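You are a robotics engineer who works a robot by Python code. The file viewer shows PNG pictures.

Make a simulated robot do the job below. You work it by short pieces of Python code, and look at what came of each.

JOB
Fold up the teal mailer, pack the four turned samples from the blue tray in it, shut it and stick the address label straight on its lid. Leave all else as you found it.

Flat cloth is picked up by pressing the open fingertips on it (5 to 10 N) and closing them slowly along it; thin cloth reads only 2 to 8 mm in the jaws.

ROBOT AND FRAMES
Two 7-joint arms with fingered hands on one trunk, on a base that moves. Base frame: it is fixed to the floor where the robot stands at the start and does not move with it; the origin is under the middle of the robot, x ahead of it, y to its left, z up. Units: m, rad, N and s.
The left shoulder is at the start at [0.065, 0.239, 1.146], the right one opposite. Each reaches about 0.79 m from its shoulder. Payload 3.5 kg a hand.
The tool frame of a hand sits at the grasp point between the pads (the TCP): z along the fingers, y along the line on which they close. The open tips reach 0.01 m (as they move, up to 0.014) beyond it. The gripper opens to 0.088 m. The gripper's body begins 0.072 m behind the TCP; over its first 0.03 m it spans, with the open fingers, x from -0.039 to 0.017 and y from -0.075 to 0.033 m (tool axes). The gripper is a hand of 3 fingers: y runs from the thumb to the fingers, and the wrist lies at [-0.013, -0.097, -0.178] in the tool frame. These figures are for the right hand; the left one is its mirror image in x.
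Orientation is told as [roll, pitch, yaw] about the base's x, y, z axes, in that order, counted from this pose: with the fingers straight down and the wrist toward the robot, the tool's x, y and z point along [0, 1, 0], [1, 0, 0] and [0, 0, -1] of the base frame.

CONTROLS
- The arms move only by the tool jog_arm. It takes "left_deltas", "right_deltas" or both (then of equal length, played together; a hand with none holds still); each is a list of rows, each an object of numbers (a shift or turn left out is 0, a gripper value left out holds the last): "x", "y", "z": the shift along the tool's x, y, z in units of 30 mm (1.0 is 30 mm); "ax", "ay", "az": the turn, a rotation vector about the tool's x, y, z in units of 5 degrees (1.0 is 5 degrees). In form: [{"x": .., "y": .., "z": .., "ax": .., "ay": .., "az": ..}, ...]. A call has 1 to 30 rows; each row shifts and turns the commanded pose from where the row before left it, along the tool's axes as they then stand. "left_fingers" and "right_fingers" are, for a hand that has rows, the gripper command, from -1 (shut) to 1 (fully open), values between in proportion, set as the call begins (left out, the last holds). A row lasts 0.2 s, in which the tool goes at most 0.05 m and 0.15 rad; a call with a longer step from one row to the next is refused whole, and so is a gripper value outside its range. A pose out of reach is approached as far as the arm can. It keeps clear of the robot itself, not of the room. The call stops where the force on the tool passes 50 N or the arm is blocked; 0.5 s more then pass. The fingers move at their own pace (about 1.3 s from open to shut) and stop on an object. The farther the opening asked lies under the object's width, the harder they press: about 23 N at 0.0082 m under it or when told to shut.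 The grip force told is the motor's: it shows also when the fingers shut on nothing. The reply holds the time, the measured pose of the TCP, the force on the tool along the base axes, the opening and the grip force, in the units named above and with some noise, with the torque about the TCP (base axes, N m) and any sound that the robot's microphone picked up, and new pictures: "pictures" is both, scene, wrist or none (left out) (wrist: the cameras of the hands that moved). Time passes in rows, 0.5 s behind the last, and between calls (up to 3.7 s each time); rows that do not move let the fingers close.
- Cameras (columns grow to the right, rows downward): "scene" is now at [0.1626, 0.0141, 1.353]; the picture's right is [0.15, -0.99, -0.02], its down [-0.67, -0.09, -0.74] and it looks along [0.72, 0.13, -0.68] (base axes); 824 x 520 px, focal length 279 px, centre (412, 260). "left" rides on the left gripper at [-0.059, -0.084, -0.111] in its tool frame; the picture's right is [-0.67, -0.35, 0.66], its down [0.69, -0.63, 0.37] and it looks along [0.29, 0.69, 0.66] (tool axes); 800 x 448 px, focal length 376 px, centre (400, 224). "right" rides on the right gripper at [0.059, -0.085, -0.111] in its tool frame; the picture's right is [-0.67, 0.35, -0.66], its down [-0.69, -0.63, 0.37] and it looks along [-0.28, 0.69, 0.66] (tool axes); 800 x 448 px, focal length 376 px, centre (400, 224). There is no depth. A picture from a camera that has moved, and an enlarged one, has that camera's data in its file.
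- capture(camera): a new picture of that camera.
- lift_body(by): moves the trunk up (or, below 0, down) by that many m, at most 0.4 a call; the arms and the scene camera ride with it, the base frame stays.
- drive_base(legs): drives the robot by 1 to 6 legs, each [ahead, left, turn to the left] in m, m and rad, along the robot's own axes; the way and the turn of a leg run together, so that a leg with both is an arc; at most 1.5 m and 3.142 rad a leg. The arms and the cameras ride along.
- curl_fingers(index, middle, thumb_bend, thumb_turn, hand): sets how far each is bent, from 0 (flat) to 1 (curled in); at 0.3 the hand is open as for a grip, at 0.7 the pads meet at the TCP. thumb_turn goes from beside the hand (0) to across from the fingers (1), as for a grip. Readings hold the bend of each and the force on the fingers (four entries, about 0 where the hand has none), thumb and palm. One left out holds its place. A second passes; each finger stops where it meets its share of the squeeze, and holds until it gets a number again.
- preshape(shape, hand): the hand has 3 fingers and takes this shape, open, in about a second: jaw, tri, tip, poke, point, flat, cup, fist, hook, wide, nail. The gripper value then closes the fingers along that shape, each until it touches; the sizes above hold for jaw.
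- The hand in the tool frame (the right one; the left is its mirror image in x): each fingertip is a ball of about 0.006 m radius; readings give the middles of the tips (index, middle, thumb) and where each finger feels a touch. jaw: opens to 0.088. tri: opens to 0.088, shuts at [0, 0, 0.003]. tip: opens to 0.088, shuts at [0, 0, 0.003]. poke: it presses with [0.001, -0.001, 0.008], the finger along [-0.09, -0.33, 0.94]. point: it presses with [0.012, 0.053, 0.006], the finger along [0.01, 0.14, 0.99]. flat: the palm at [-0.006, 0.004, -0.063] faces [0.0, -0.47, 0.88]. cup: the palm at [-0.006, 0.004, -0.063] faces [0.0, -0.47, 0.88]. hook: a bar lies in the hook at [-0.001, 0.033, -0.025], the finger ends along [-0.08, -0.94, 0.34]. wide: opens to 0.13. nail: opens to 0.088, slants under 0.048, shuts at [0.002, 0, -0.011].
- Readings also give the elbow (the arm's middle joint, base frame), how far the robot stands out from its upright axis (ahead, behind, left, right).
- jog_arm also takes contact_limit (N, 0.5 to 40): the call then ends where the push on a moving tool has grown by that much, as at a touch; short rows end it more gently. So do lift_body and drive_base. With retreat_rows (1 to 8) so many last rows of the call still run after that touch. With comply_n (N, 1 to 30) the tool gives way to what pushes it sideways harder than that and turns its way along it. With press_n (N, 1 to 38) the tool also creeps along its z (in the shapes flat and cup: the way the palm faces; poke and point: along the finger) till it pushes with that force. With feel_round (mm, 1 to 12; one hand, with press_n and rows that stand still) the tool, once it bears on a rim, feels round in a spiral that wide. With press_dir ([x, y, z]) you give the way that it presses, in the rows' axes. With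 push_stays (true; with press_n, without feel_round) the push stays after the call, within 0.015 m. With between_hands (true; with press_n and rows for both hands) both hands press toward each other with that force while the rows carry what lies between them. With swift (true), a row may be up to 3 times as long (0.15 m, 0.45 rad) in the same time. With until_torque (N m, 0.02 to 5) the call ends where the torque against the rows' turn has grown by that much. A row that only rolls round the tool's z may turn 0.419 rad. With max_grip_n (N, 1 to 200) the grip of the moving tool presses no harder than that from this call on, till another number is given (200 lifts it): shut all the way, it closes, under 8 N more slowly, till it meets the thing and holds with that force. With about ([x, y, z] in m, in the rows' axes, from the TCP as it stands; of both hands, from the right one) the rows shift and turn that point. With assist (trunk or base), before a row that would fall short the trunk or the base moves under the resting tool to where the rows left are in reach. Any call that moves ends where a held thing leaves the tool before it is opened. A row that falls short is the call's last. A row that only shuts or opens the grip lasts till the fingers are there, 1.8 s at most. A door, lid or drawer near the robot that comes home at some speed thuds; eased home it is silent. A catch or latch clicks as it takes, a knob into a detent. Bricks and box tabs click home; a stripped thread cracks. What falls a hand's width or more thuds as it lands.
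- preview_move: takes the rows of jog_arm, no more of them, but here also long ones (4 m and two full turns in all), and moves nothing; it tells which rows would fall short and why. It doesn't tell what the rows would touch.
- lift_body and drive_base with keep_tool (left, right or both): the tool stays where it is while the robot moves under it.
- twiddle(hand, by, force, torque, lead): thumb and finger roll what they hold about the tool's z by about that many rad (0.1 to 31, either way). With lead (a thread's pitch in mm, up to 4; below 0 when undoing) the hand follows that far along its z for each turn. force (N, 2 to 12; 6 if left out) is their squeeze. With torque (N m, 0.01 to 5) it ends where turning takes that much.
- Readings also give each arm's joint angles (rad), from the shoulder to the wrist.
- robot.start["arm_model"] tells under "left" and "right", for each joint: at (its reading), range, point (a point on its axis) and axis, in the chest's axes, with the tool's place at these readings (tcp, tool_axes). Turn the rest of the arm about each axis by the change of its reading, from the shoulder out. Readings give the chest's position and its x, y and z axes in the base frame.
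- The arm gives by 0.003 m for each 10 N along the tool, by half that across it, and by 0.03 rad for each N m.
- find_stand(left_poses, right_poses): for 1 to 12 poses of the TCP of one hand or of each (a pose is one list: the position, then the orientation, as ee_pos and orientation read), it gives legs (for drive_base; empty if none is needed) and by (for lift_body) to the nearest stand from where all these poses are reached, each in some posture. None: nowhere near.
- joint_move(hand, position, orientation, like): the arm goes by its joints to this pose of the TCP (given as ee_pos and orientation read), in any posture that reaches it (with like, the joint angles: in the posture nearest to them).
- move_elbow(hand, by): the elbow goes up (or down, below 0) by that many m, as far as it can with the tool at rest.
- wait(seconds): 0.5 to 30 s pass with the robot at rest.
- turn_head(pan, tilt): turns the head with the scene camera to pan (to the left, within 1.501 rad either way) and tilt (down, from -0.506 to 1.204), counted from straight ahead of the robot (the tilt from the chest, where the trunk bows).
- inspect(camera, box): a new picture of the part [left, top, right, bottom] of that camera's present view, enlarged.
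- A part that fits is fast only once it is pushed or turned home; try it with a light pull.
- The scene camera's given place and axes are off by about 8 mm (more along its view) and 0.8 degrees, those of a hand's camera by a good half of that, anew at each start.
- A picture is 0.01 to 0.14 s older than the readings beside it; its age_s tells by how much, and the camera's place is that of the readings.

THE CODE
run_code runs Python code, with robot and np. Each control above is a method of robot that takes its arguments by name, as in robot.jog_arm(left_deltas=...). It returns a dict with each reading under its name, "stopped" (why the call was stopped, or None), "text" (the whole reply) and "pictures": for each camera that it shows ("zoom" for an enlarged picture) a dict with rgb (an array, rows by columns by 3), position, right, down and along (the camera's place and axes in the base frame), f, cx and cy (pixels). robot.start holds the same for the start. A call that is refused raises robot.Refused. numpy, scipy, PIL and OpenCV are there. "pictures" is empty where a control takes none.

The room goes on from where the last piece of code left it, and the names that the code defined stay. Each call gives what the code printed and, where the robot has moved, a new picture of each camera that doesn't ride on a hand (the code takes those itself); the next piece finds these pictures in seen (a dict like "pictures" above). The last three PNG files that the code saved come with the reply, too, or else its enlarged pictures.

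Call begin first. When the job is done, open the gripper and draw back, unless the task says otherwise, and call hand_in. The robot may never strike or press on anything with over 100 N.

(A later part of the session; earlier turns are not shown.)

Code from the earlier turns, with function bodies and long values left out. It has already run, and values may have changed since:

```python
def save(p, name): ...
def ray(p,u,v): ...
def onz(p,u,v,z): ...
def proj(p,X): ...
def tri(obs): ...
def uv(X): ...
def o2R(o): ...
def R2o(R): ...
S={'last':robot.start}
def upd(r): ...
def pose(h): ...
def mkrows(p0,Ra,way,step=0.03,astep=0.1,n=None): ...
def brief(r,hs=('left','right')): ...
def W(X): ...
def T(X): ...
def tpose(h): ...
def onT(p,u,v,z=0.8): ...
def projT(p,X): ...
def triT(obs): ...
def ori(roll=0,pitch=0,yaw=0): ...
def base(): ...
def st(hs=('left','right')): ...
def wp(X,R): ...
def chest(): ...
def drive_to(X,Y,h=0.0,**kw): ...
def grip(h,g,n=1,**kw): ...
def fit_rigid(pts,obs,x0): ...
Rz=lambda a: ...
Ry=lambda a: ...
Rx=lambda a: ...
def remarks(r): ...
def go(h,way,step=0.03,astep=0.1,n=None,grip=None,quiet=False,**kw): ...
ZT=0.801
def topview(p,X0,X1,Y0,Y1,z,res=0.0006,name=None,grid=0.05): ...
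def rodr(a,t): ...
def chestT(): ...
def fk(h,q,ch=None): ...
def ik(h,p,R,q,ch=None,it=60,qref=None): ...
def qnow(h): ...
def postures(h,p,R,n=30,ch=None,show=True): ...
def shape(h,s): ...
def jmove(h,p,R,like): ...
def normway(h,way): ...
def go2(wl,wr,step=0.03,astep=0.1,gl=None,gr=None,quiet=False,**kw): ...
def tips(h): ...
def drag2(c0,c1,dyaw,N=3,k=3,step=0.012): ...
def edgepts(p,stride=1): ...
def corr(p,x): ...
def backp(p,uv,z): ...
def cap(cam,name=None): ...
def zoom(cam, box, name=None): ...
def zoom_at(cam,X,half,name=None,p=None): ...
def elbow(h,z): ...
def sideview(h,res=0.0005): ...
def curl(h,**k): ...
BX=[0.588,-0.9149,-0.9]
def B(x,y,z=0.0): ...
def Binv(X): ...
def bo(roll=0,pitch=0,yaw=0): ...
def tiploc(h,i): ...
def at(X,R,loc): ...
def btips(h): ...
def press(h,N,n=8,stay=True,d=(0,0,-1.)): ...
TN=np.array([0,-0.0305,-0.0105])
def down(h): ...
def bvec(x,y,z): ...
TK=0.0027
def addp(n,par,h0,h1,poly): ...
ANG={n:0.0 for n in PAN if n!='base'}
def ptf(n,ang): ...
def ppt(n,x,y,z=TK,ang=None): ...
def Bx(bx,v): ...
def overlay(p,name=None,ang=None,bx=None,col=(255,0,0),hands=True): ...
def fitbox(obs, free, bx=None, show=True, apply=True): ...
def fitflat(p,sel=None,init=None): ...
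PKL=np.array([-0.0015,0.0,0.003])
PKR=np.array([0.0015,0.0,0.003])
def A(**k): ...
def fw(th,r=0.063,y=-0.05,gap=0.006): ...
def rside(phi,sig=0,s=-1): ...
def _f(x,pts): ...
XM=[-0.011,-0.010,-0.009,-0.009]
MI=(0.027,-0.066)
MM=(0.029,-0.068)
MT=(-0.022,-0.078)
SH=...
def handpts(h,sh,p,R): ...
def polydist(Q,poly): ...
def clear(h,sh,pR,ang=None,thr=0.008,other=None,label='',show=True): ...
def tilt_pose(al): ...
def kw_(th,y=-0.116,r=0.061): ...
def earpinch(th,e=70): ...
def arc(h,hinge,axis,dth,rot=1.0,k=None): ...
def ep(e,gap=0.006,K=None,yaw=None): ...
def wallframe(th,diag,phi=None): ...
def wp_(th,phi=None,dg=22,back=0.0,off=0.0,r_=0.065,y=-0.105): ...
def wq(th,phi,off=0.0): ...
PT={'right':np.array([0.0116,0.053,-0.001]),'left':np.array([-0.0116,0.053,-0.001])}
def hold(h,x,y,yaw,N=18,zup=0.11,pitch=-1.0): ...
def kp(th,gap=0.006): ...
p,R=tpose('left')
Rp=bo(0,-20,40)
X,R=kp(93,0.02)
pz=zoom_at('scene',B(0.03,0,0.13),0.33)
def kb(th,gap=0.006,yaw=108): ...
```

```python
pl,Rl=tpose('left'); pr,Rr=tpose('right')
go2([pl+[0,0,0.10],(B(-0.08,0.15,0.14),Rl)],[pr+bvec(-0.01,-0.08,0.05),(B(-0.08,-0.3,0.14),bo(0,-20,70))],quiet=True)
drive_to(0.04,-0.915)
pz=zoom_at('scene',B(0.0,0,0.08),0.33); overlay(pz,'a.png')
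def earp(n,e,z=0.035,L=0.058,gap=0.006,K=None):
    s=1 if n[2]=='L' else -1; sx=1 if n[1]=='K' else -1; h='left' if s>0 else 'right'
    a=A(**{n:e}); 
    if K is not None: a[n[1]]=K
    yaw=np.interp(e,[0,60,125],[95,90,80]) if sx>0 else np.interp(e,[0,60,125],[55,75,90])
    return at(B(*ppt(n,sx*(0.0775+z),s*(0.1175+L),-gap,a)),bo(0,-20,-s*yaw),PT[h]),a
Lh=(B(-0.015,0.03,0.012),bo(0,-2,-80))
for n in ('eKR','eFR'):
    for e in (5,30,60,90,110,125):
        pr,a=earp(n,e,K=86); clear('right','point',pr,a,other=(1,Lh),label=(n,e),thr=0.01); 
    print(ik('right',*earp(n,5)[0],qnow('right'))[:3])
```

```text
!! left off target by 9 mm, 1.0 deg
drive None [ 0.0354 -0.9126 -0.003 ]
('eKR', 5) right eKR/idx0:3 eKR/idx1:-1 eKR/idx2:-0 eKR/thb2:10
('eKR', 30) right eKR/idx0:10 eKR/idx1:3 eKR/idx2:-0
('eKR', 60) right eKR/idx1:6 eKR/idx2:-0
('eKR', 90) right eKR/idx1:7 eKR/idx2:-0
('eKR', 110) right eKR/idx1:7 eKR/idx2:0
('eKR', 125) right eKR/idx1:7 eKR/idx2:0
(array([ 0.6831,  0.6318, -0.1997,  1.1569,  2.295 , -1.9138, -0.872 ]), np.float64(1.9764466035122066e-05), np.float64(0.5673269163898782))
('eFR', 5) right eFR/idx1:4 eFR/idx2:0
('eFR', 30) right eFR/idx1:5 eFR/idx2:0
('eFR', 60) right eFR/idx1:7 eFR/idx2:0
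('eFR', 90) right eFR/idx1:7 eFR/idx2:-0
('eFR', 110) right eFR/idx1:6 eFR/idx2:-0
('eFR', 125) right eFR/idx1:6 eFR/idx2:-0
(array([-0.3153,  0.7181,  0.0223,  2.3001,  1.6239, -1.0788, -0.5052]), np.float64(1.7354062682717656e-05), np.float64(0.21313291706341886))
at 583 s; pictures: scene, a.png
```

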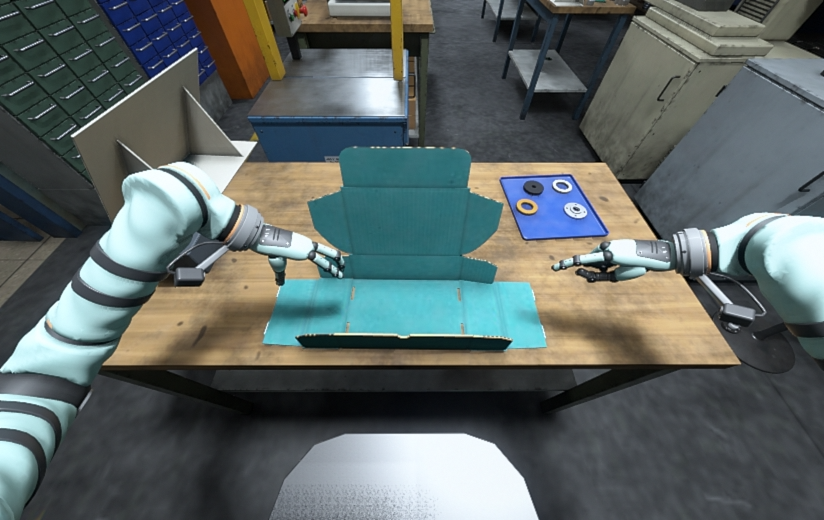

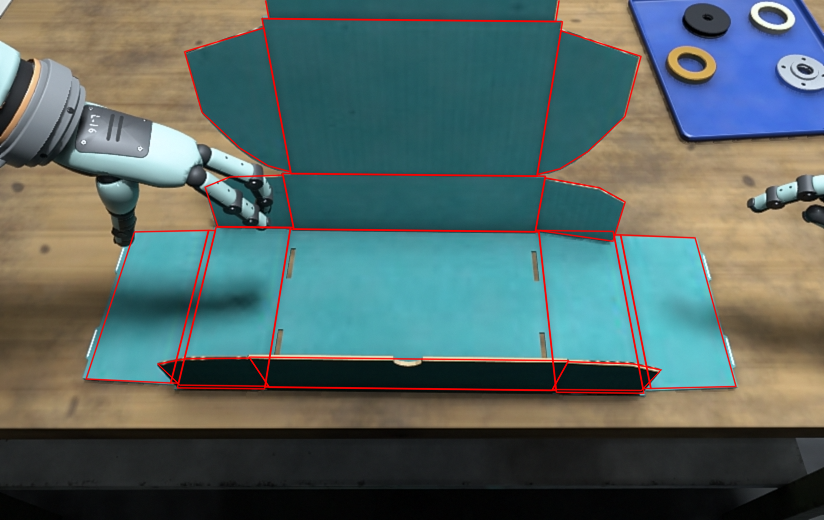

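```python
hold('left',-0.015,0.03,-80,pitch=-2.3)
def kb(th,gap=0.006,yaw=106,y=-0.108): return at(B(*ppt('K',0.0775+0.064,y,-gap,A(K=th))),bo(0,-22,yaw),PT['right'])
print(ik('right',*kb(78),qnow('right'))[:3])
X,R=kb(79,0.016)
go('right',[(B(0.06,-0.33,0.12),bo(0,-22,90)),(X+bvec(0.02,-0.10,0.02),R),(X+bvec(0.008,-0.03,0),R)],quiet=True)
go('right',[X],step=0.01,contact_limit=2.5)
for th in (80,84,88,92):
    r=go('right',[kb(th)],step=0.004,quiet=True); r=upd(robot.wait(seconds=0.5)); print(th,r['right_finger forces'],btips('right')[0])
go('right',[kb(79,0.012)],step=0.005,quiet=True)
pz=zoom_at('scene',B(0.03,0,0.13),0.33); overlay(pz,'a.png',A(K=88));
```

```text
hold left base/idx1:11 base/idx2:3 base/mid2:2 base/thb2:0 table/idx2:6 table/mid2:5 table/thb2:3
t=588.2 stopped=None
 left: p=[ 0.4331 -0.8839  0.8115] o=[  0.3  -2.6 -81.2] F=[ 0.1  2.1 19.7] open=0.0845 g=0.0 ff=[0.0, 9.6, 0.1, 0.0, 9.9, 0.0]
  tips [-0.0115 -0.0221  0.011  -0.0221  0.0779  0.0073]
(array([ 0.8999,  0.4832, -0.2583,  0.9553,  2.346 , -2.0806, -0.8544]), np.float64(2.5500606522210954e-05), np.float64(0.5163850647793384))
t=593.6 stopped=None
 right: p=[ 0.575  -1.0676  0.8416] o=[ -0.2 -21.9 105. ] F=[ 0.4 -0.4 -0.6] open=0.0808 g=0.1 ff=[0.0, 0.0, 0.0, 0.1, 0.0, 0.1]
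80 [0.0, 0.0, 0.0, 0.0, 0.0, 0.0] [ 0.0966 -0.1072  0.0621]
84 [0.0, 0.0, 0.1, 0.1, 0.0, 0.0] [ 0.0914 -0.1073  0.0627]
88 [0.1, 0.0, 0.0, 0.0, 0.0, 0.0] [ 0.0896 -0.1082  0.0643]
92 [0.5, 0.0, 0.1, 0.1, 0.0, 0.1] [ 0.083  -0.1076  0.0656]
at 601 s; pictures: scene, a.png
```

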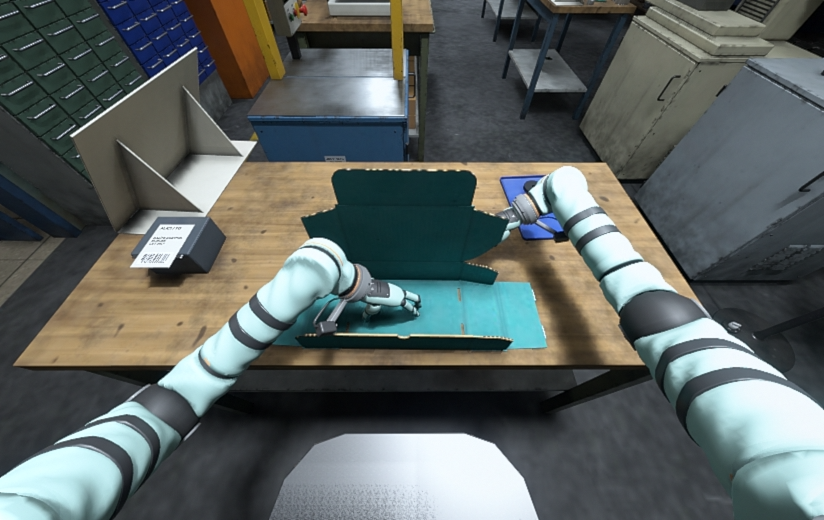

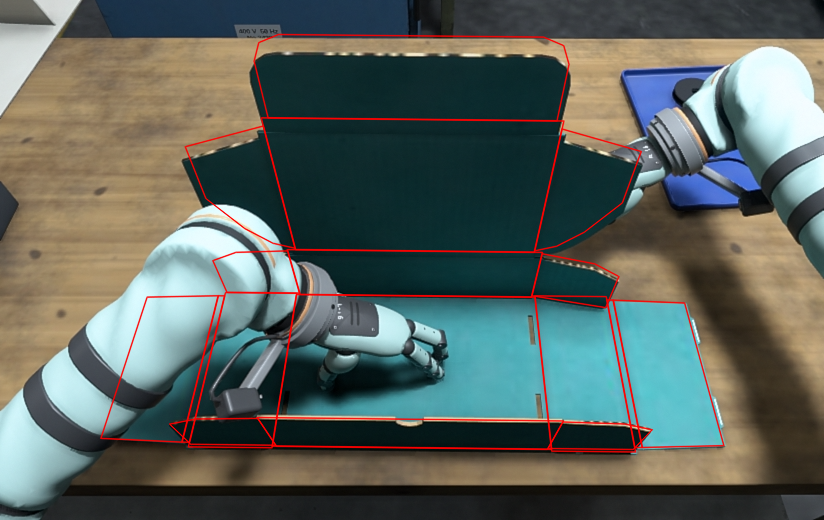

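```python
ANG.update(K=91,lid=0,eKR=13)
def foldear(n,e0,es,z=0.028):
    h='left' if n[2]=='L' else 'right'
    for e in es:
        r=go(h,[earp(n,(e0+e)/2,z)[0],earp(n,e,z)[0]],step=0.007,quiet=True); print(e,r[h+'_finger forces'][:1],np.round(T(r[h+'_contact_force']),1),r['stopped']); e0=e
        if max(r[h+'_finger forces'])>5: break
    return e
X,R=earp('eKR',8,0.028,gap=0.012)[0]
p,Rn=tpose('right')
go('right',[p+bvec(0.005,-0.07,0),(X+bvec(0.005,0,0),R),X],step=0.012,quiet=True)
e=foldear('eKR',8,(20,40,60,80,100,115,126))
pw=cap('right'); overlay(pw,'b.png',A(eKR=e))
go('right',[earp('eKR',t,0.028)[0] for t in (110,95,85)]+[earp('eKR',85,0.028,gap=0.03)[0]],step=0.01,quiet=True)
pz=zoom_at('scene',B(0.0,-0.08,0.04),0.2); overlay(pz,'a.png',A(eKR=90));
```

```text
20 [0.0] [-0.7 -0.4 -0.2] None
40 [0.5] [ 1.   0.3 -1.1] None
60 [0.8] [ 0.8 -0.7  0.1] None
80 [0.9] [ 0.7 -0.3  0. ] None
100 [0.9] [ 0.2 -1.1 -0.2] None
115 [0.9] [-0.9 -0.5  0.1] None
126 [0.9] [-1.1 -1.9 -0.2] None
at 616 s; pictures: scene, b.png, a.png
```

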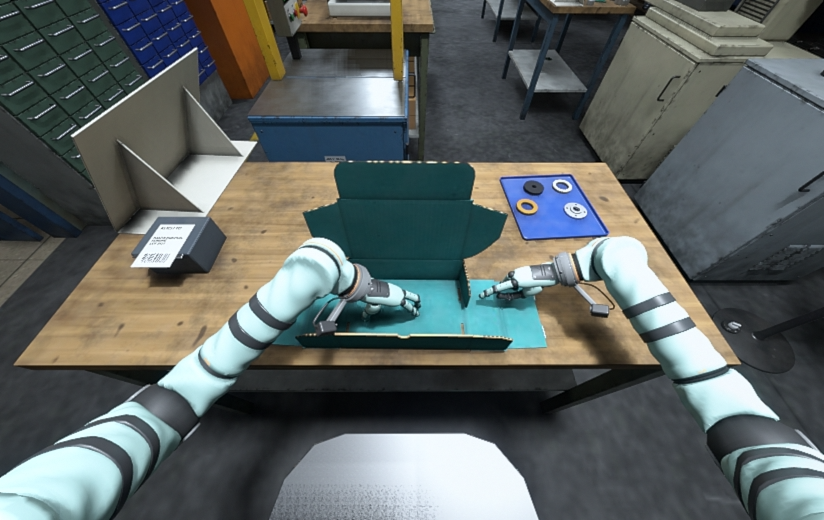

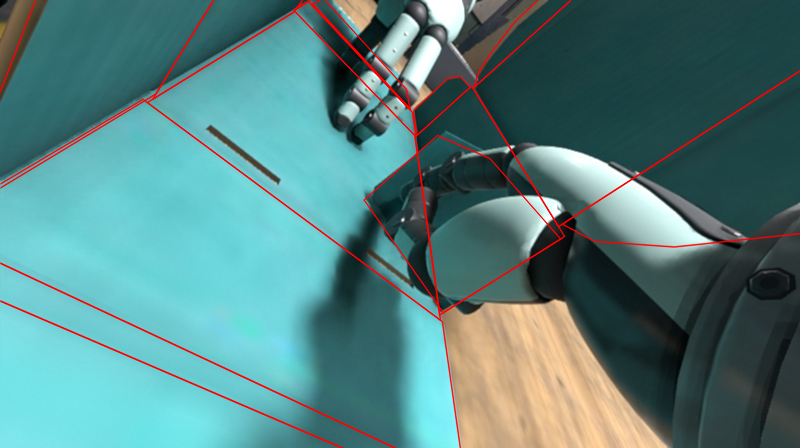

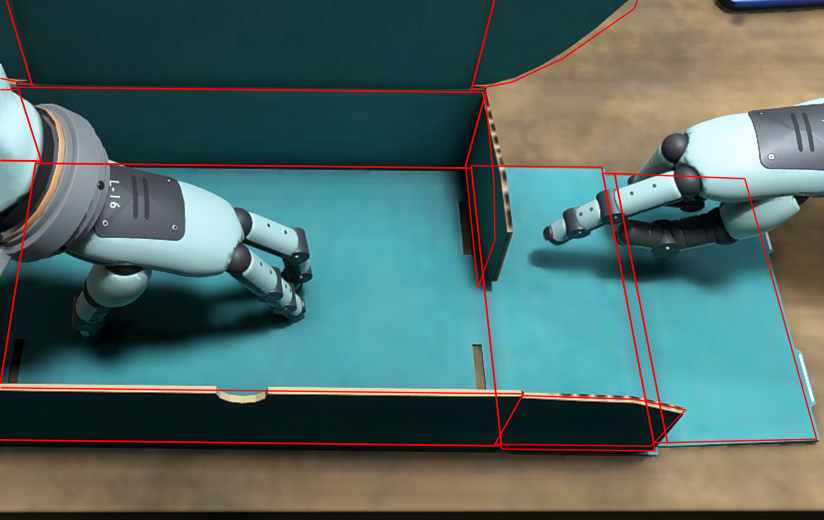

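```python
go('right',[earp('eKR',t,0.028)[0] for t in (85,100,115,126,135)],step=0.008,quiet=True)
go('right',[earp('eKR',t,0.028)[0] for t in (122,108,95,85)]+[earp('eKR',85,0.028,gap=0.04)[0]],step=0.01,quiet=True)
ANG['eKR']=90
X,R=earp('eFR',0,0.03,gap=0.016)[0]
p,Rn=tpose('right')
way=[(p+bvec(0,-0.05,0.04),Rn),(X+bvec(0,-0.04,0.07),R),(X+bvec(0,-0.01,0.02),R),(X,R)]
for w in way: clear('right','point',w,other=(1,tpose('left')))
go('right',way,step=0.02,quiet=True); print(qnow('right'))
e=foldear('eFR',0,(15,35,55,75,95,115,135),z=0.03)
go('right',[earp('eFR',t,0.03)[0] for t in (122,108,95,85)]+[earp('eFR',85,0.03,gap=0.04)[0]],step=0.01,quiet=True)
ANG['eFR']=90
pw=cap('right'); overlay(pw,'b.png')
pz=zoom_at('scene',B(0.0,-0.08,0.04),0.2); overlay(pz,'a.png');
```

```text
right 
 right 
 right 
 right 
[-0.393  0.576  0.077  2.349  1.59  -1.182 -0.52 ]
15 [0.9] [-1.9 -0.7  0.7] None
35 [1.1] [-1.3 -0.1 -1.1] None
55 [1.0] [-0.6 -1.5 -0.1] None
75 [0.8] [-0.4 -0.5  0. ] None
95 [0.8] [-0.9 -0.5  0. ] None
115 [0.6] [-0.1 -0.5  0.8] None
135 [0.9] [ 0.3 -0.  -0.6] None
at 640 s; pictures: scene, b.png, a.png
```

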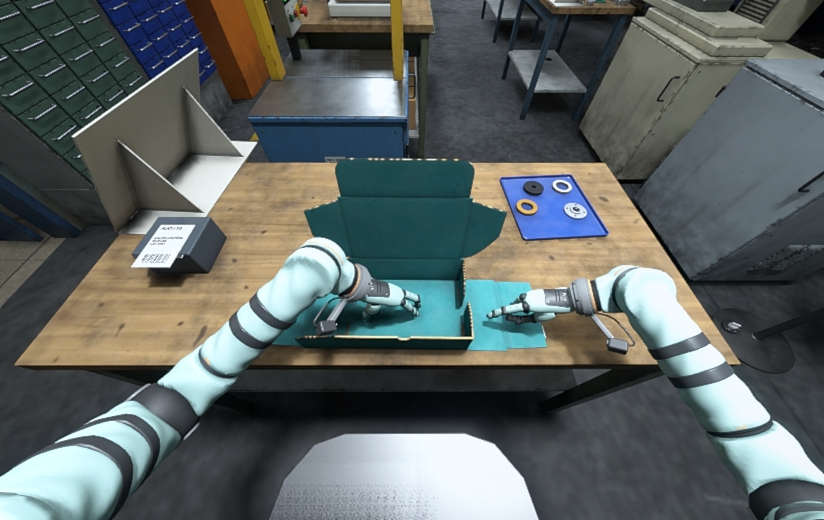

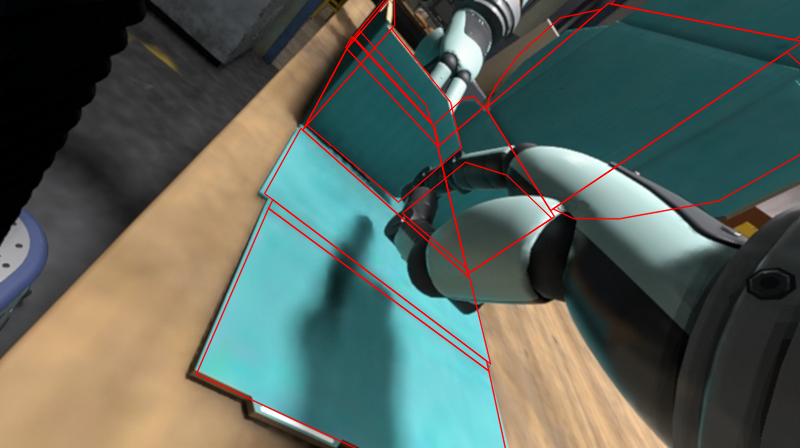

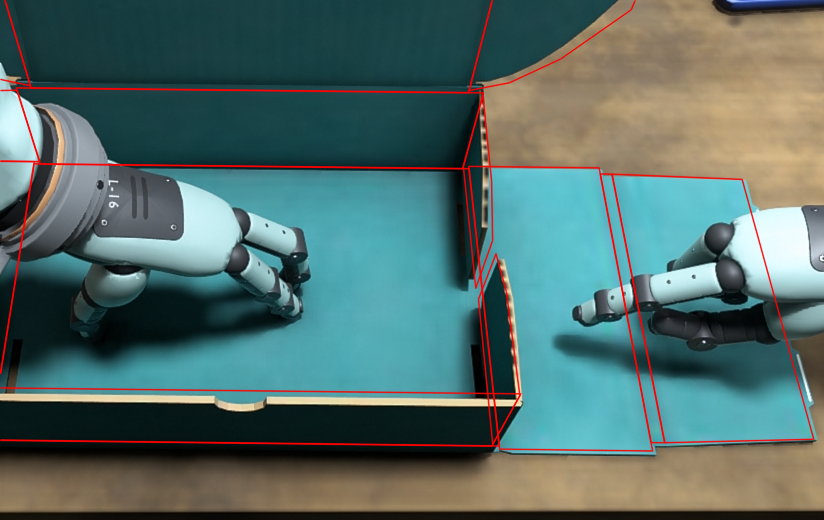

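```python
ANG.update(F=84,eKR=93,eFR=88,K=90)
pl,Rl=tpose('left'); pr,Rr=tpose('right')
go2([pl+[0,0,0.11],(B(-0.04,0.28,0.14),bo(0,-20,-80))],[pr+bvec(0,-0.03,0.06),(B(-0.04,-0.24,0.14),bo(0,-5,80))],quiet=True)
shape('left','point'); shape('right','jaw')
hold('right',-0.012,-0.025,80,pitch=-2.3,zup=0.12)
X,R=earp('eKL',0,0.028,gap=0.014)[0]
way=[(B(0.05,0.33,0.10),bo(0,-20,-90)),(X+bvec(0.005,0.06,0.01),R),(X,R)]
for w in way: clear('left','point',w,other=(1,tpose('right')))
go('left',way,step=0.02,quiet=True); print(qnow('left'))
e=foldear('eKL',0,(15,35,55,75,95,115,132))
go('left',[earp('eKL',t,0.028)[0] for t in (122,108,95,85)]+[earp('eKL',85,0.028,gap=0.04)[0]],step=0.01,quiet=True)
ANG['eKL']=90
pz=zoom_at('scene',B(0.0,0.08,0.04),0.2); overlay(pz,'a.png');
```

```text
!! left off target by 9 mm, 0.7 deg
hold right base/idx1:11 base/idx2:3 base/mid2:2 base/thb2:0 table/idx2:6 table/mid2:5 table/thb2:3
t=654.3 stopped=None
 right: p=[ 0.4334 -0.9354  0.8099] o=[-0.4 -2.5 78.9] F=[ 1.3 -2.7 19.6] open=0.0802 g=0.1 ff=[0.1, 9.0, 0.0, 0.0, 10.5, 0.0]
  tips [-0.0088  0.0264  0.0092 -0.0216 -0.0753  0.0056]
 left 
 left 
 left eKL/idx1:7 eKL/idx2:8
[ 0.749  0.557 -0.126  1.038  2.262 -2.044 -0.866]
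15 [0.9] [1.1 1.3 0.5] None
35 [0.8] [1.6 0.8 0. ] None
55 [1.0] [ 0.9  0.2 -0.6] None
75 [0.8] [-0.3  0.8  0. ] None
95 [0.7] [-1.1  1.   0.3] None
115 [0.8] [-1.6  1.  -0.1] None
132 [1.1] [-0.5 -0.1 -0.2] None
at 671 s; pictures: scene, a.png
```

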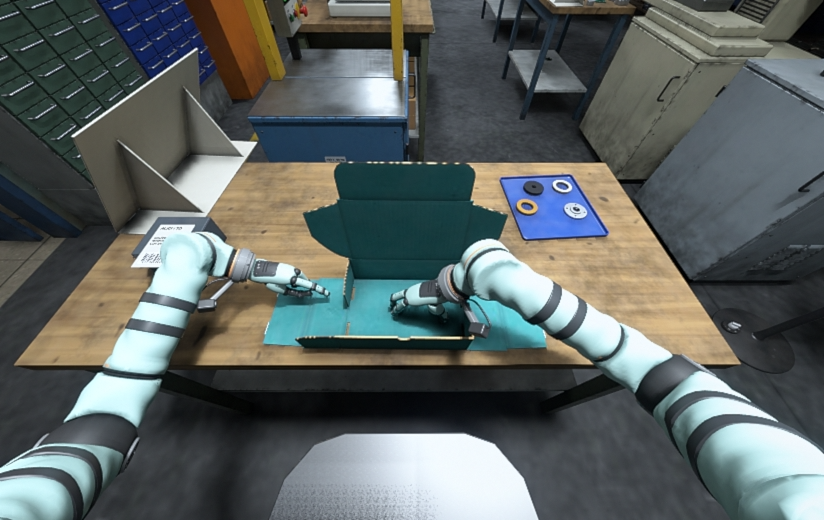

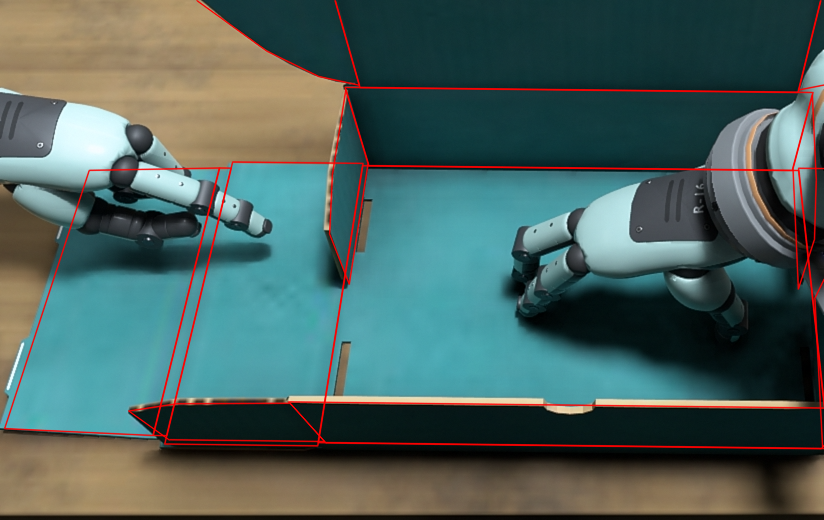

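```python
X,R=earp('eFL',0,0.03,gap=0.016)[0]
p,Rn=tpose('left')
way=[(p+bvec(0,0.05,0.04),Rn),(X+bvec(0,0.04,0.07),R),(X+bvec(0,0.01,0.02),R),(X,R)]
for w in way: clear('left','point',w,other=(1,tpose('right')))
go('left',way,step=0.02,quiet=True); print(qnow('left'))
e=foldear('eFL',0,(15,35,55,75,95,115,134),z=0.03)
go('left',[earp('eFL',t,0.03)[0] for t in (122,108,95,85)]+[earp('eFL',85,0.03,gap=0.04)[0]],step=0.01,quiet=True)
ANG['eFL']=90
pw=cap('left'); overlay(pw,'b.png')
pz=zoom_at('scene',B(0.0,0.06,0.04),0.2); overlay(pz,'a.png');
```

```text
left 
 left 
 left 
 left 
[-0.319  0.346  0.211  2.302  1.703 -1.529 -0.527]
15 [0.9] [-1.7  0.2 -0.5] None
35 [0.9] [-0.2  0.4 -0.1] None
55 [0.6] [-1.   0.7  0.1] None
75 [0.8] [-1.8  0.5  0. ] None
95 [0.8] [-0.3  0.6  0.3] None
115 [0.8] [0.3 1.  0.4] None
134 [0.9] [1.  1.1 0.3] None
at 692 s; pictures: scene, b.png, a.png
```

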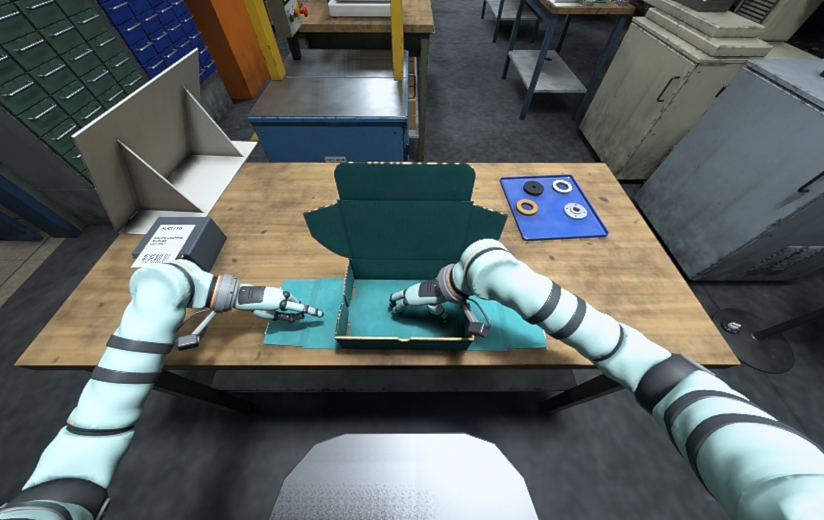

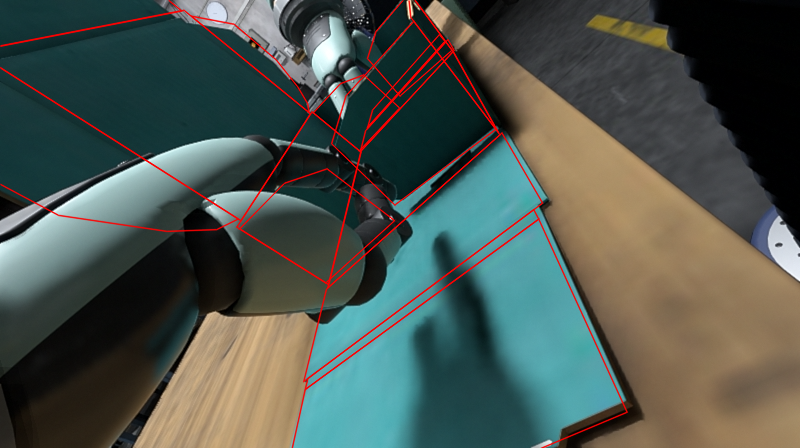

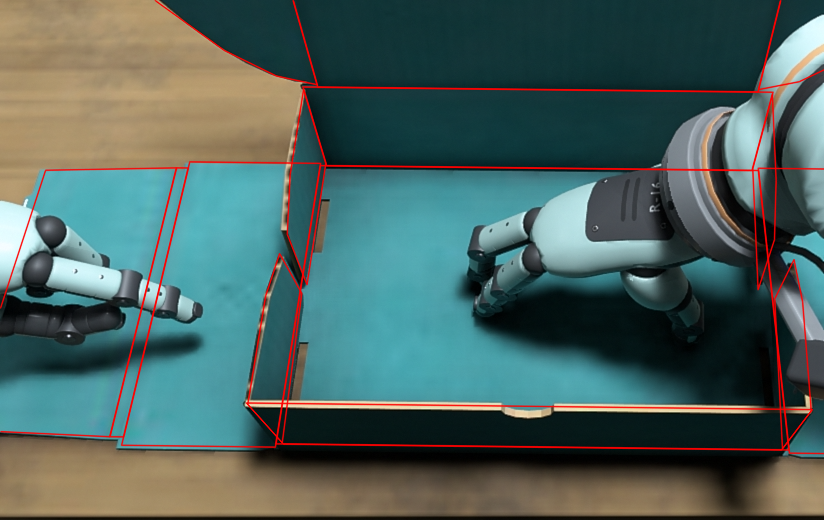

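```python
ANG.update(F=83)
pl,Rl=tpose('left'); pr,Rr=tpose('right')
go2([pl+bvec(0,0.04,0.05),(B(0.0,0.29,0.12),bo(0,-15,-30))],[pr+[0,0,0.11],(B(0.0,-0.27,0.13),bo(0,-15,30))],quiet=True)
shape('left','poke'); shape('right','poke')
Rl=bo(0,-15,-30); Rr=bo(0,-15,30)
clear('left','poke',at(B(0.088,0.24,0.006),Rl,PKL),thr=0.02)
go2([at(B(0.088,0.24,0.05),Rl,PKL),at(B(0.088,0.24,0.011),Rl,PKL)],[at(B(0.088,-0.24,0.05),Rr,PKR),at(B(0.088,-0.24,0.011),Rr,PKR)],quiet=True)
r=upd(robot.jog_arm(left_deltas=[{}]*10,right_deltas=[{}]*10,press_n=2.5,press_dir=down('left'))); 
print(btips('left')[0],btips('right')[0])
pl,Rl=tpose('left'); pr,Rr=tpose('right')
xt=0.392+0.074+0.005
go2([pl+[xt-tips('left')[0][0],0,0]],[pr+[xt-tips('right')[0][0],0,0]],step=0.005,press_n=2.5,press_dir=down('left'))
pl,Rl=tpose('left'); pr,Rr=tpose('right')
go2([pl+[0.005,0,0.03],(pl+[0,0.08,0.13],Rl)],[pr+[0.005,0,0.03],(pr+[0,-0.08,0.13],Rr)],quiet=True)
drive_to(-0.09,-0.915)
BX[0]=0.392; BX[2]=-0.3
pz=zoom_at('scene',B(0.0,0,0.05),0.33); overlay(pz,'a.png');
```

```text
!! right off target by 10 mm, 0.6 deg
 left iL/idx1:16 iL/idx2:8 iL/thb1:13 iL/thb2:15 table/idx1:11 table/idx2:0 table/thb1:16 table/thb2:18
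[0.0867 0.2383 0.0062] [ 0.0904 -0.2398  0.0042]
t=708.2 stopped=None
 left: p=[ 0.4706 -0.6725  0.8082] o=[ -0.1 -15.1 -31.1] F=[-0.2  0.5  0.8] open=0.0001 g=0.1 ff=[1.4, 0.0, 0.1, 0.0, 0.0, 0.1]
 right: p=[ 0.4713 -1.1566  0.8078] o=[  0.2 -14.8  29. ] F=[ 0.1 -0.1  2.6] open=0.0 g=0.1 ff=[1.8, 0.0, 0.0, 0.0, 0.0, 0.1]
drive None [-0.0849 -0.9131 -0.003 ]
at 712 s; pictures: scene, a.png
```

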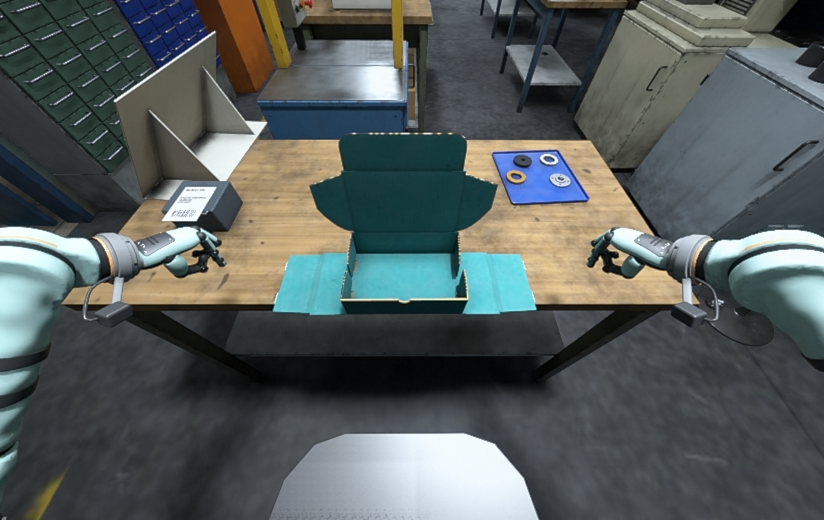

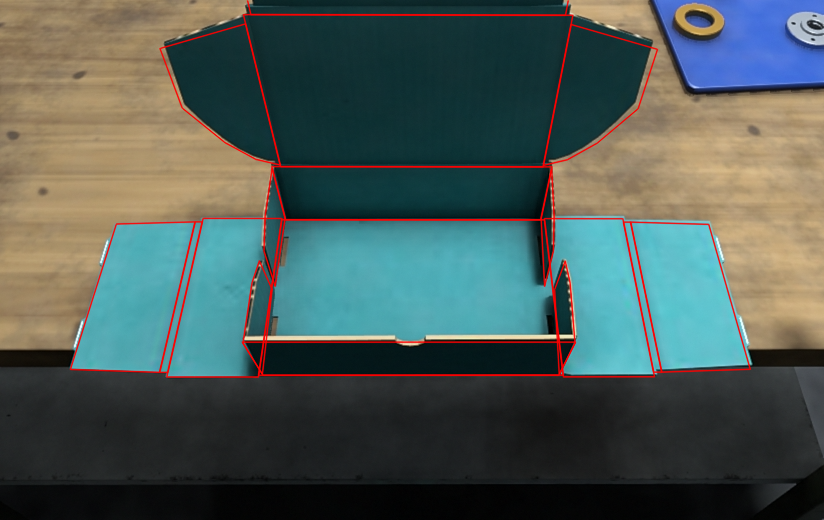

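```python
b,a=fitbox([(pz,'iR',-.0725,-.2715,752,366),(pz,'iL',-.0725,.2715,71,367),(pz,'iR',.0725,-.2715,709,222),(pz,'iL',.0725,.2715,117,224),(pz,'oR',-.079,-.1935,656,375),(pz,'oL',-.079,.1935,167,375),(pz,'F',-.1512,-.1175,574,338),(pz,'F',-.1512,.1175,245,339),(pz,'dR',.275,-.174,653,42),(pz,'dL',.275,.174,163,42),(pz,'K',.151,-.114,549,164),(pz,'K',.151,.114,276,164)],['pose','F','K','lid'])
print('edge',Binv(onT(pz,790,350.5,ZT)),Binv(onT(pz,30,349.5,ZT)))
def sidelift(c,th,x=-0.063,L=0.252,gap=0.006):
    s=1 if c=='L' else -1; a=A(**{'o'+c:th}); roll=np.interp(th,[0,30,90],[0,12,62])
    return at(B(*ppt('i'+c,x,s*L,-gap,a)),Rz(BX[2])@Rx(s*roll)@ori(0,-25,0),TN),a
Lh=(B(0.0,0.05,0.012),bo(0,-2.3,-82))
for th in (0,20,45,70,88):
    pr,a=sidelift('R',th); clear('right','nail',pr,a,other=(0.4,Lh),label=th,thr=0.01); print('   ',ik('right',*pr,qnow('right'))[:3])
```

```text
box [ 0.3937 -0.912  -0.1665] {'F': np.float64(83.9), 'K': np.float64(89.1), 'lid': np.float64(-1.4)} res [-2  1  1  1 -1  0  0 -1 -1 -1  1  1  2  0 -1  0  3  0  0  0 -1  0  1  0]
edge [-0.0576 -0.3085  0.    ] [-0.0551  0.3106  0.    ]
0 right iR/thb1:2 iR/thb2:0
    (array([-0.0717,  0.3843, -0.1781,  2.1592,  0.1952, -0.9853,  0.7176]), np.float64(5.871519370645093e-06), np.float64(0.35405341659198797))
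20 right iR/idx2:10 iR/mid1:10 iR/thb1:2 iR/thb2:0
    (array([ 0.0271,  0.4972, -0.2769,  2.2883,  0.1882, -1.2843,  0.8795]), np.float64(1.4309838472294034e-05), np.float64(0.22501422156975703))
45 right iR/idx2:9 iR/mid1:7 iR/mid2:8 iR/thb1:2 iR/thb2:0
    (array([ 0.2905,  0.5848, -0.547 ,  2.3698,  0.2114, -1.8156,  1.0692]), np.float64(2.5685935085005987e-05), np.float64(0.14342383984279472))
70 right iR/idx2:8 iR/mid1:6 iR/mid2:7 iR/thb1:2 iR/thb2:0
    (array([ 0.4284,  0.3247, -0.7111,  2.2747,  0.0071, -2.1091,  0.8211]), np.float64(6.020187306020544e-08), np.float64(0.23853308402473372))
88 right iR/idx2:8 iR/mid1:5 iR/mid2:6 iR/thb1:2 iR/thb2:-0
    (array([ 0.4917,  0.1781, -0.8297,  2.1139, -0.1946, -2.1682,  0.6581]), np.float64(2.9699084735777238e-08), np.float64(0.39937365978179473))
at 712 s; pictures: none, as the robot has not moved
```

```python
drive_to(-0.13,-0.915)
shape('left','jaw')
def hold(h,x,y,yaw,N=18,zup=0.12,pitch=-2.3,g=1):
    R=bo(0,pitch,yaw); clear(h,g,(B(x,y,0.012),R),thr=0.012,label='hold')
    go(h,[(B(x,y,zup),R)],grip=g,quiet=True); go(h,[B(x,y,0.018)],step=0.02,quiet=True); press(h,N,n=10)
p,R=tpose('left'); go('left',[(B(-0.03,0.22,0.14),bo(0,-5,-75))],quiet=True)
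hold('left',0.0,0.05,-82,g=0.4,pitch=-3)
Rp=bo(0,-20,20)
def fp(th,gap=0.006,y=-0.095): return at(B(*ppt('F',-0.0775-0.066,y,-gap,A(F=th))),Rp,PKR)
clear('right','poke',fp(90),A(F=90),other=(0.4,tpose('left')),thr=0.012)
X,R=fp(84,0.016)
go('right',[(X+[-0.01,-0.08,0.06],R),(X,R)],quiet=True)
go('right',[fp(84),fp(90.5)],step=0.003)
go('right',[fp(84,0.02)],step=0.008,quiet=True)
pz=zoom_at('scene',B(0.0,-0.03,0.04),0.22); overlay(pz,'a.png',A(F=89));
```

```text
drive None [-0.129  -0.9173  0.006 ]
hold left base/idx1:11 base/idx2:3 base/mid2:2 base/thb2:-0 table/idx2:6 table/mid2:5 table/thb2:2
t=722.3 stopped=None
 left: p=[ 0.3942 -0.8627  0.814 ] o=[ -0.1  -1.6 -81.9] F=[-0.3 -1.3 16.1] open=0.0602 g=0.0 ff=[0.1, 0.1, 0.0, 0.0, 17.2, 0.0]
  tips [ 0.0007  0.0116  0.0112 -0.0048  0.0867  0.0098]
 right F/idx1:-2 F/idx2:-2
   >> right hand out of reach, approached as far as the arm can: row 6 (row 6: joint 4 at its end (1 is at the shoulder); short by 0.025 m and 0.035 rad)
   !! right off target by 118 mm, 1.8 deg
t=734.4 stopped=None
 right: p=[ 0.3104 -1.0114  0.8717] o=[  0.1 -20.3  19.8] F=[0.6 0.2 0.2] open=0.0 g=0.0 ff=[0.0, 0.0, 0.1, 0.0, 0.0, 0.0]
at 735 s; pictures: scene, a.png
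```

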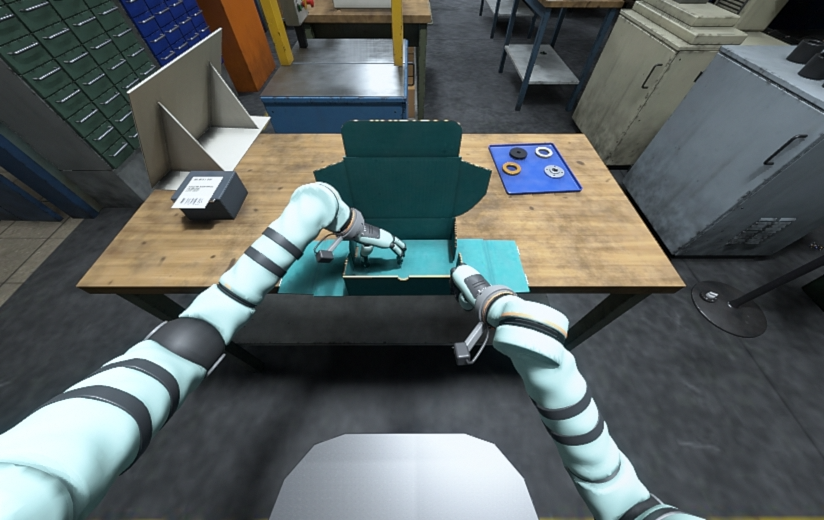

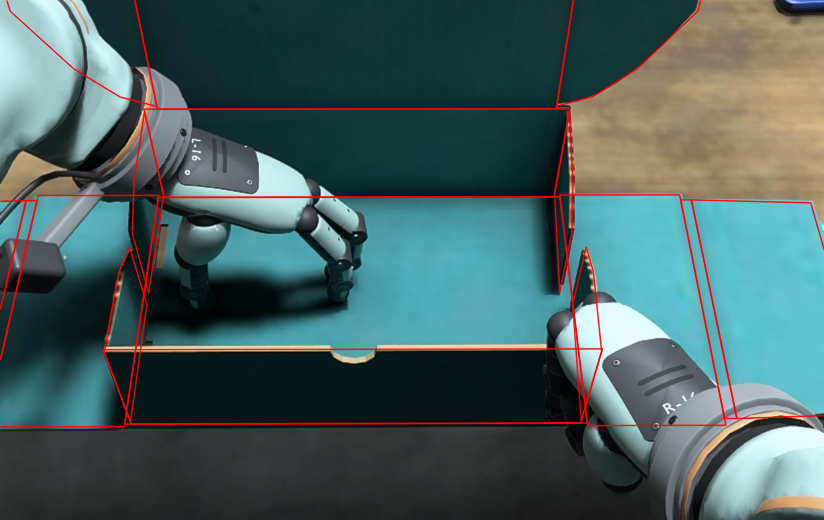

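```python
_go=go
def go(h,way,tol=0.015,**kw):
    r=_go(h,way,**kw)
    if S['err'][0]>tol and not ('contact_limit' in kw or 'press_n' in kw): raise RuntimeError('move fell short: '+str(r['stopped']))
    return r
ANG['F']=89.5
def rebal(h,dp,N=18):
    p,R=tpose(h); go(h,[(p+[0,0,0.0005],rodr(R[:,0],np.radians(dp))@R)],quiet=True); return press(h,N,n=8)
rebal('left',1.6)
p,R=tpose('right'); go('right',[(B(-0.10,-0.24,0.05),bo(0,-25,0))],quiet=True)
shape('right','nail')
X,R=sidelift('R',0,x=-0.095,gap=0.011)[0]
go('right',[(X+[0,0,0.03],R),X],grip=0.1,quiet=True)
go('right',[sidelift('R',0,x=-0.0655,gap=0.011)[0]],step=0.006,contact_limit=2.5); print(btips('right')[2],qnow('right'))
cap('right','a.png');
```

```text
t=738.4 stopped=None
 left: p=[ 0.3944 -0.863   0.8124] o=[  0.3  -0.6 -82.2] F=[ 1.3 -2.7 18.7] open=0.0635 g=0.0 ff=[0.0, 2.7, 0.0, 0.0, 16.2, 0.1]
  tips [ 0.0006  0.0114  0.009  -0.0032  0.085   0.0079]
t=743.6 stopped=None
 right: p=[ 0.3625 -1.1635  0.7931] o=[ -0.1 -25.2  -0.2] F=[-0.8 -0.8  0.3] open=0.0491 g=0.0 ff=[0.0, 0.0, 0.1, 0.1, 0.1, 0.1]
[-0.0633 -0.2512 -0.0108] [ 0.052  0.358 -0.173  2.028  0.202 -0.976  0.698]
at 744 s; pictures: scene, a.png
```

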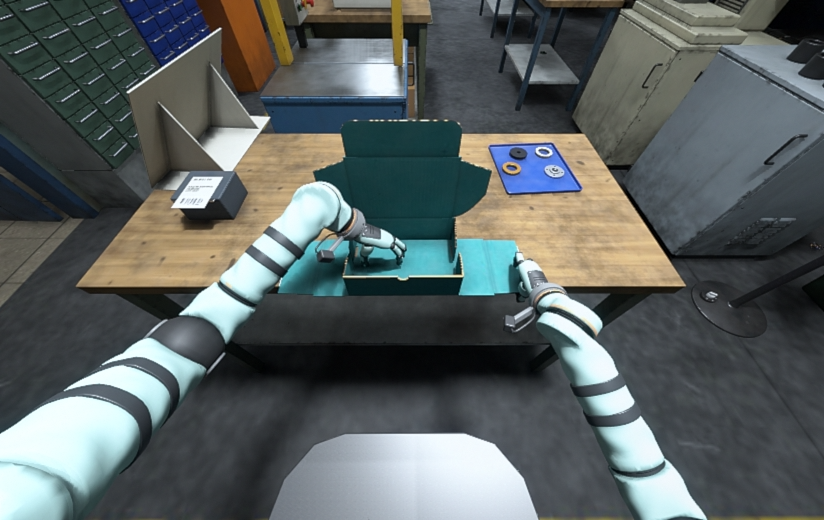

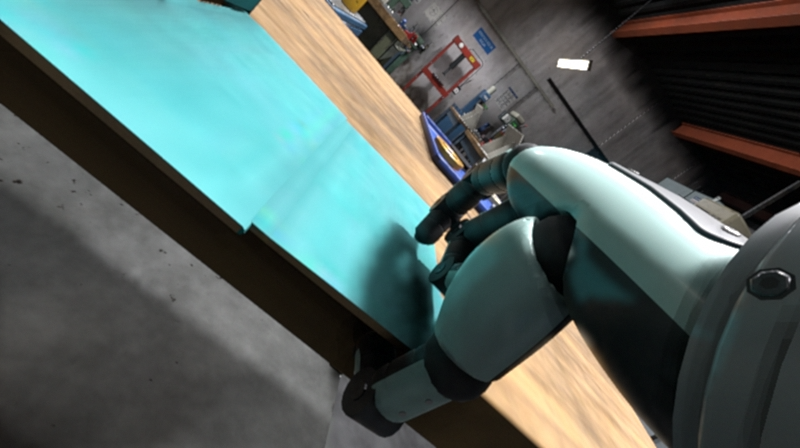

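```python
rebal('left',1.0)
for th in (4,10,20,30,40,50):
    r=go('right',[sidelift('R',th,x=-0.0645)[0]],step=0.008,quiet=True); print(th,r['right_finger forces'],np.round(T(r['right_contact_force']),1),r['left_finger forces'])
    if r['right_finger forces'][4]<0.2 and th>5: break
pw=cap('right'); overlay(pw,'b.png',A(oR=th)); pz=zoom_at('scene',B(0.0,-0.08,0.05),0.24); overlay(pz,'a.png',A(oR=th));
```

```text
t=745.9 stopped=None
 left: p=[ 0.3953 -0.8636  0.8122] o=[  0.3  -0.3 -82.1] F=[-0.1 -0.1 17.5] open=0.0594 g=1.1 ff=[4.7, 3.0, 0.1, 0.0, 10.2, 0.0]
  tips [ 0.0021  0.0128  0.0086 -0.0021  0.0854  0.0088]
4 [0.0, 0.0, 0.0, 0.0, 0.4, 0.0] [-0.1  0.5  0.3] [4.4, 2.8, 0.0, 0.0, 10.4, 0.0]
10 [0.0, 0.0, 0.0, 0.1, 0.7, 0.0] [-0.8 -0.8 -0.6] [4.4, 2.8, 0.0, 0.1, 10.4, 0.0]
20 [0.1, 0.1, 0.1, 0.1, 0.9, 0.1] [-0.5  0.6 -0.7] [4.4, 2.9, 0.0, 0.0, 10.6, 0.0]
30 [0.1, 0.0, 0.0, 0.0, 1.3, 0.1] [-0.8 -0.6 -1.6] [4.4, 2.7, 0.1, 0.1, 10.5, 0.0]
40 [0.0, 0.1, 0.0, 0.1, 1.0, 0.0] [-0.5 -0.2 -0.2] [4.4, 2.9, 0.0, 0.0, 10.3, 0.0]
50 [0.0, 0.1, 0.1, 0.1, 1.1, 0.0] [-0.5 -0.6 -0.5] [4.4, 2.8, 0.0, 0.1, 10.5, 0.0]
at 752 s; pictures: scene, b.png, a.png
```

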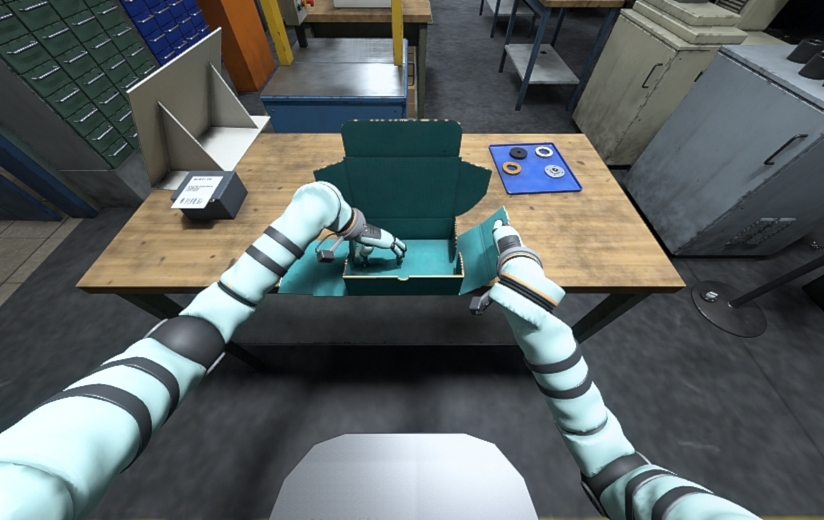

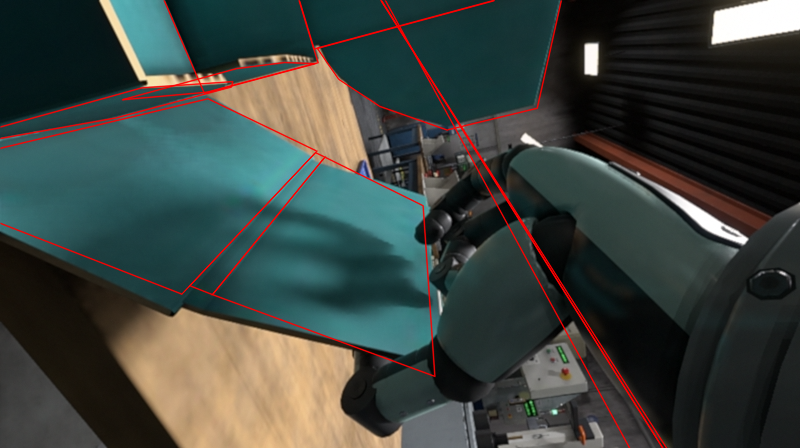

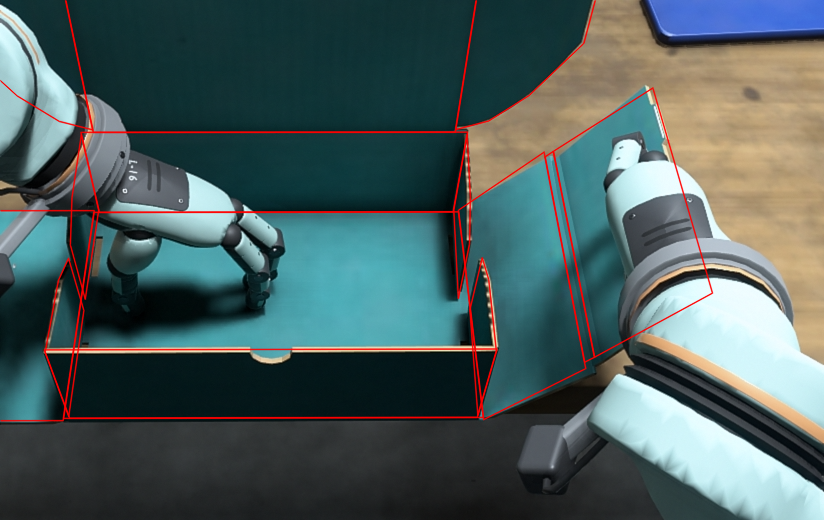

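```python
def sidelift(c,th,x=-0.0645,L=0.254,gap=0.006,b=8):
    s=1 if c=='L' else -1; a=A(**{'o'+c:th,'s'+c:b,'i'+c:b}); roll=np.interp(th+2*b,[0,30,106],[0,12,78])
    return at(B(*ppt('i'+c,x,s*L,-gap,a)),Rz(BX[2])@Rx(s*roll)@ori(0,-25,0),TN),a
for th in (55,75,90):
    pr,a=sidelift('R',th); clear('right','nail',pr,a,other=(0.4,tpose('left')),label=th,thr=0.012); print('   ',ik('right',*pr,qnow('right'))[:3])
for th in (50,60,70,80,88):
    r=go('right',[sidelift('R',th)[0]],step=0.008,quiet=True); print(th,r['right_finger forces'],np.round(T(r['right_contact_force']),1),r['left_finger forces'])
a=sidelift('R',th)[1]
pw=cap('right'); overlay(pw,'b.png',a); pz=zoom_at('scene',B(0.0,-0.06,0.07),0.24); overlay(pz,'a.png',a);
```

```text
55 right iR/idx2:8 iR/mid1:7 iR/mid2:8 iR/thb1:4 iR/thb2:0
    (array([ 0.3826,  0.1972, -0.5305,  2.1346, -0.176 , -1.7875,  0.5191]), np.float64(6.469253449819925e-06), np.float64(0.3786449129651528))
75 right iR/idx2:8 iR/mid1:6 iR/mid2:7 iR/thb0:12 iR/thb1:4 iR/thb2:0
    (array([ 0.4937,  0.1273, -0.7022,  1.9812, -0.3401, -1.9215,  0.4498]), np.float64(5.671009395487996e-06), np.float64(0.5287403606584711))
90 right iR/idx2:7 iR/mid1:5 iR/mid2:6 iR/thb0:11 iR/thb1:4 iR/thb2:-0
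    (array([ 0.5629,  0.0722, -0.8138,  1.8176, -0.4442, -1.9818,  0.4047]), np.float64(6.9795343586290195e-06), np.float64(0.47363322885270015))
50 [0.0, 0.0, 0.0, 0.0, 0.9, 0.1] [-0.6 -1.1 -0.8] [4.3, 3.0, 0.0, 0.1, 10.7, 0.0]
60 [0.1, 0.1, 0.0, 0.0, 1.0, 0.0] [-0.4  0.4 -0.8] [4.1, 3.0, 0.0, 0.0, 10.8, 0.0]
70 [0.0, 0.0, 0.0, 0.0, 1.1, 0.1] [-0.4 -1.8 -0.6] [4.1, 2.9, 0.0, 0.0, 11.0, 0.0]
80 [0.0, 0.0, 0.0, 0.0, 0.9, 0.0] [-1.  -1.4  0.4] [3.9, 2.9, 0.0, 0.1, 10.9, 0.0]
88 [0.0, 0.0, 0.0, 0.1, 0.7, 0.0] [0.9 0.3 0.5] [3.8, 3.2, 0.0, 0.1, 10.6, 0.0]
at 757 s; pictures: scene, b.png, a.png
```

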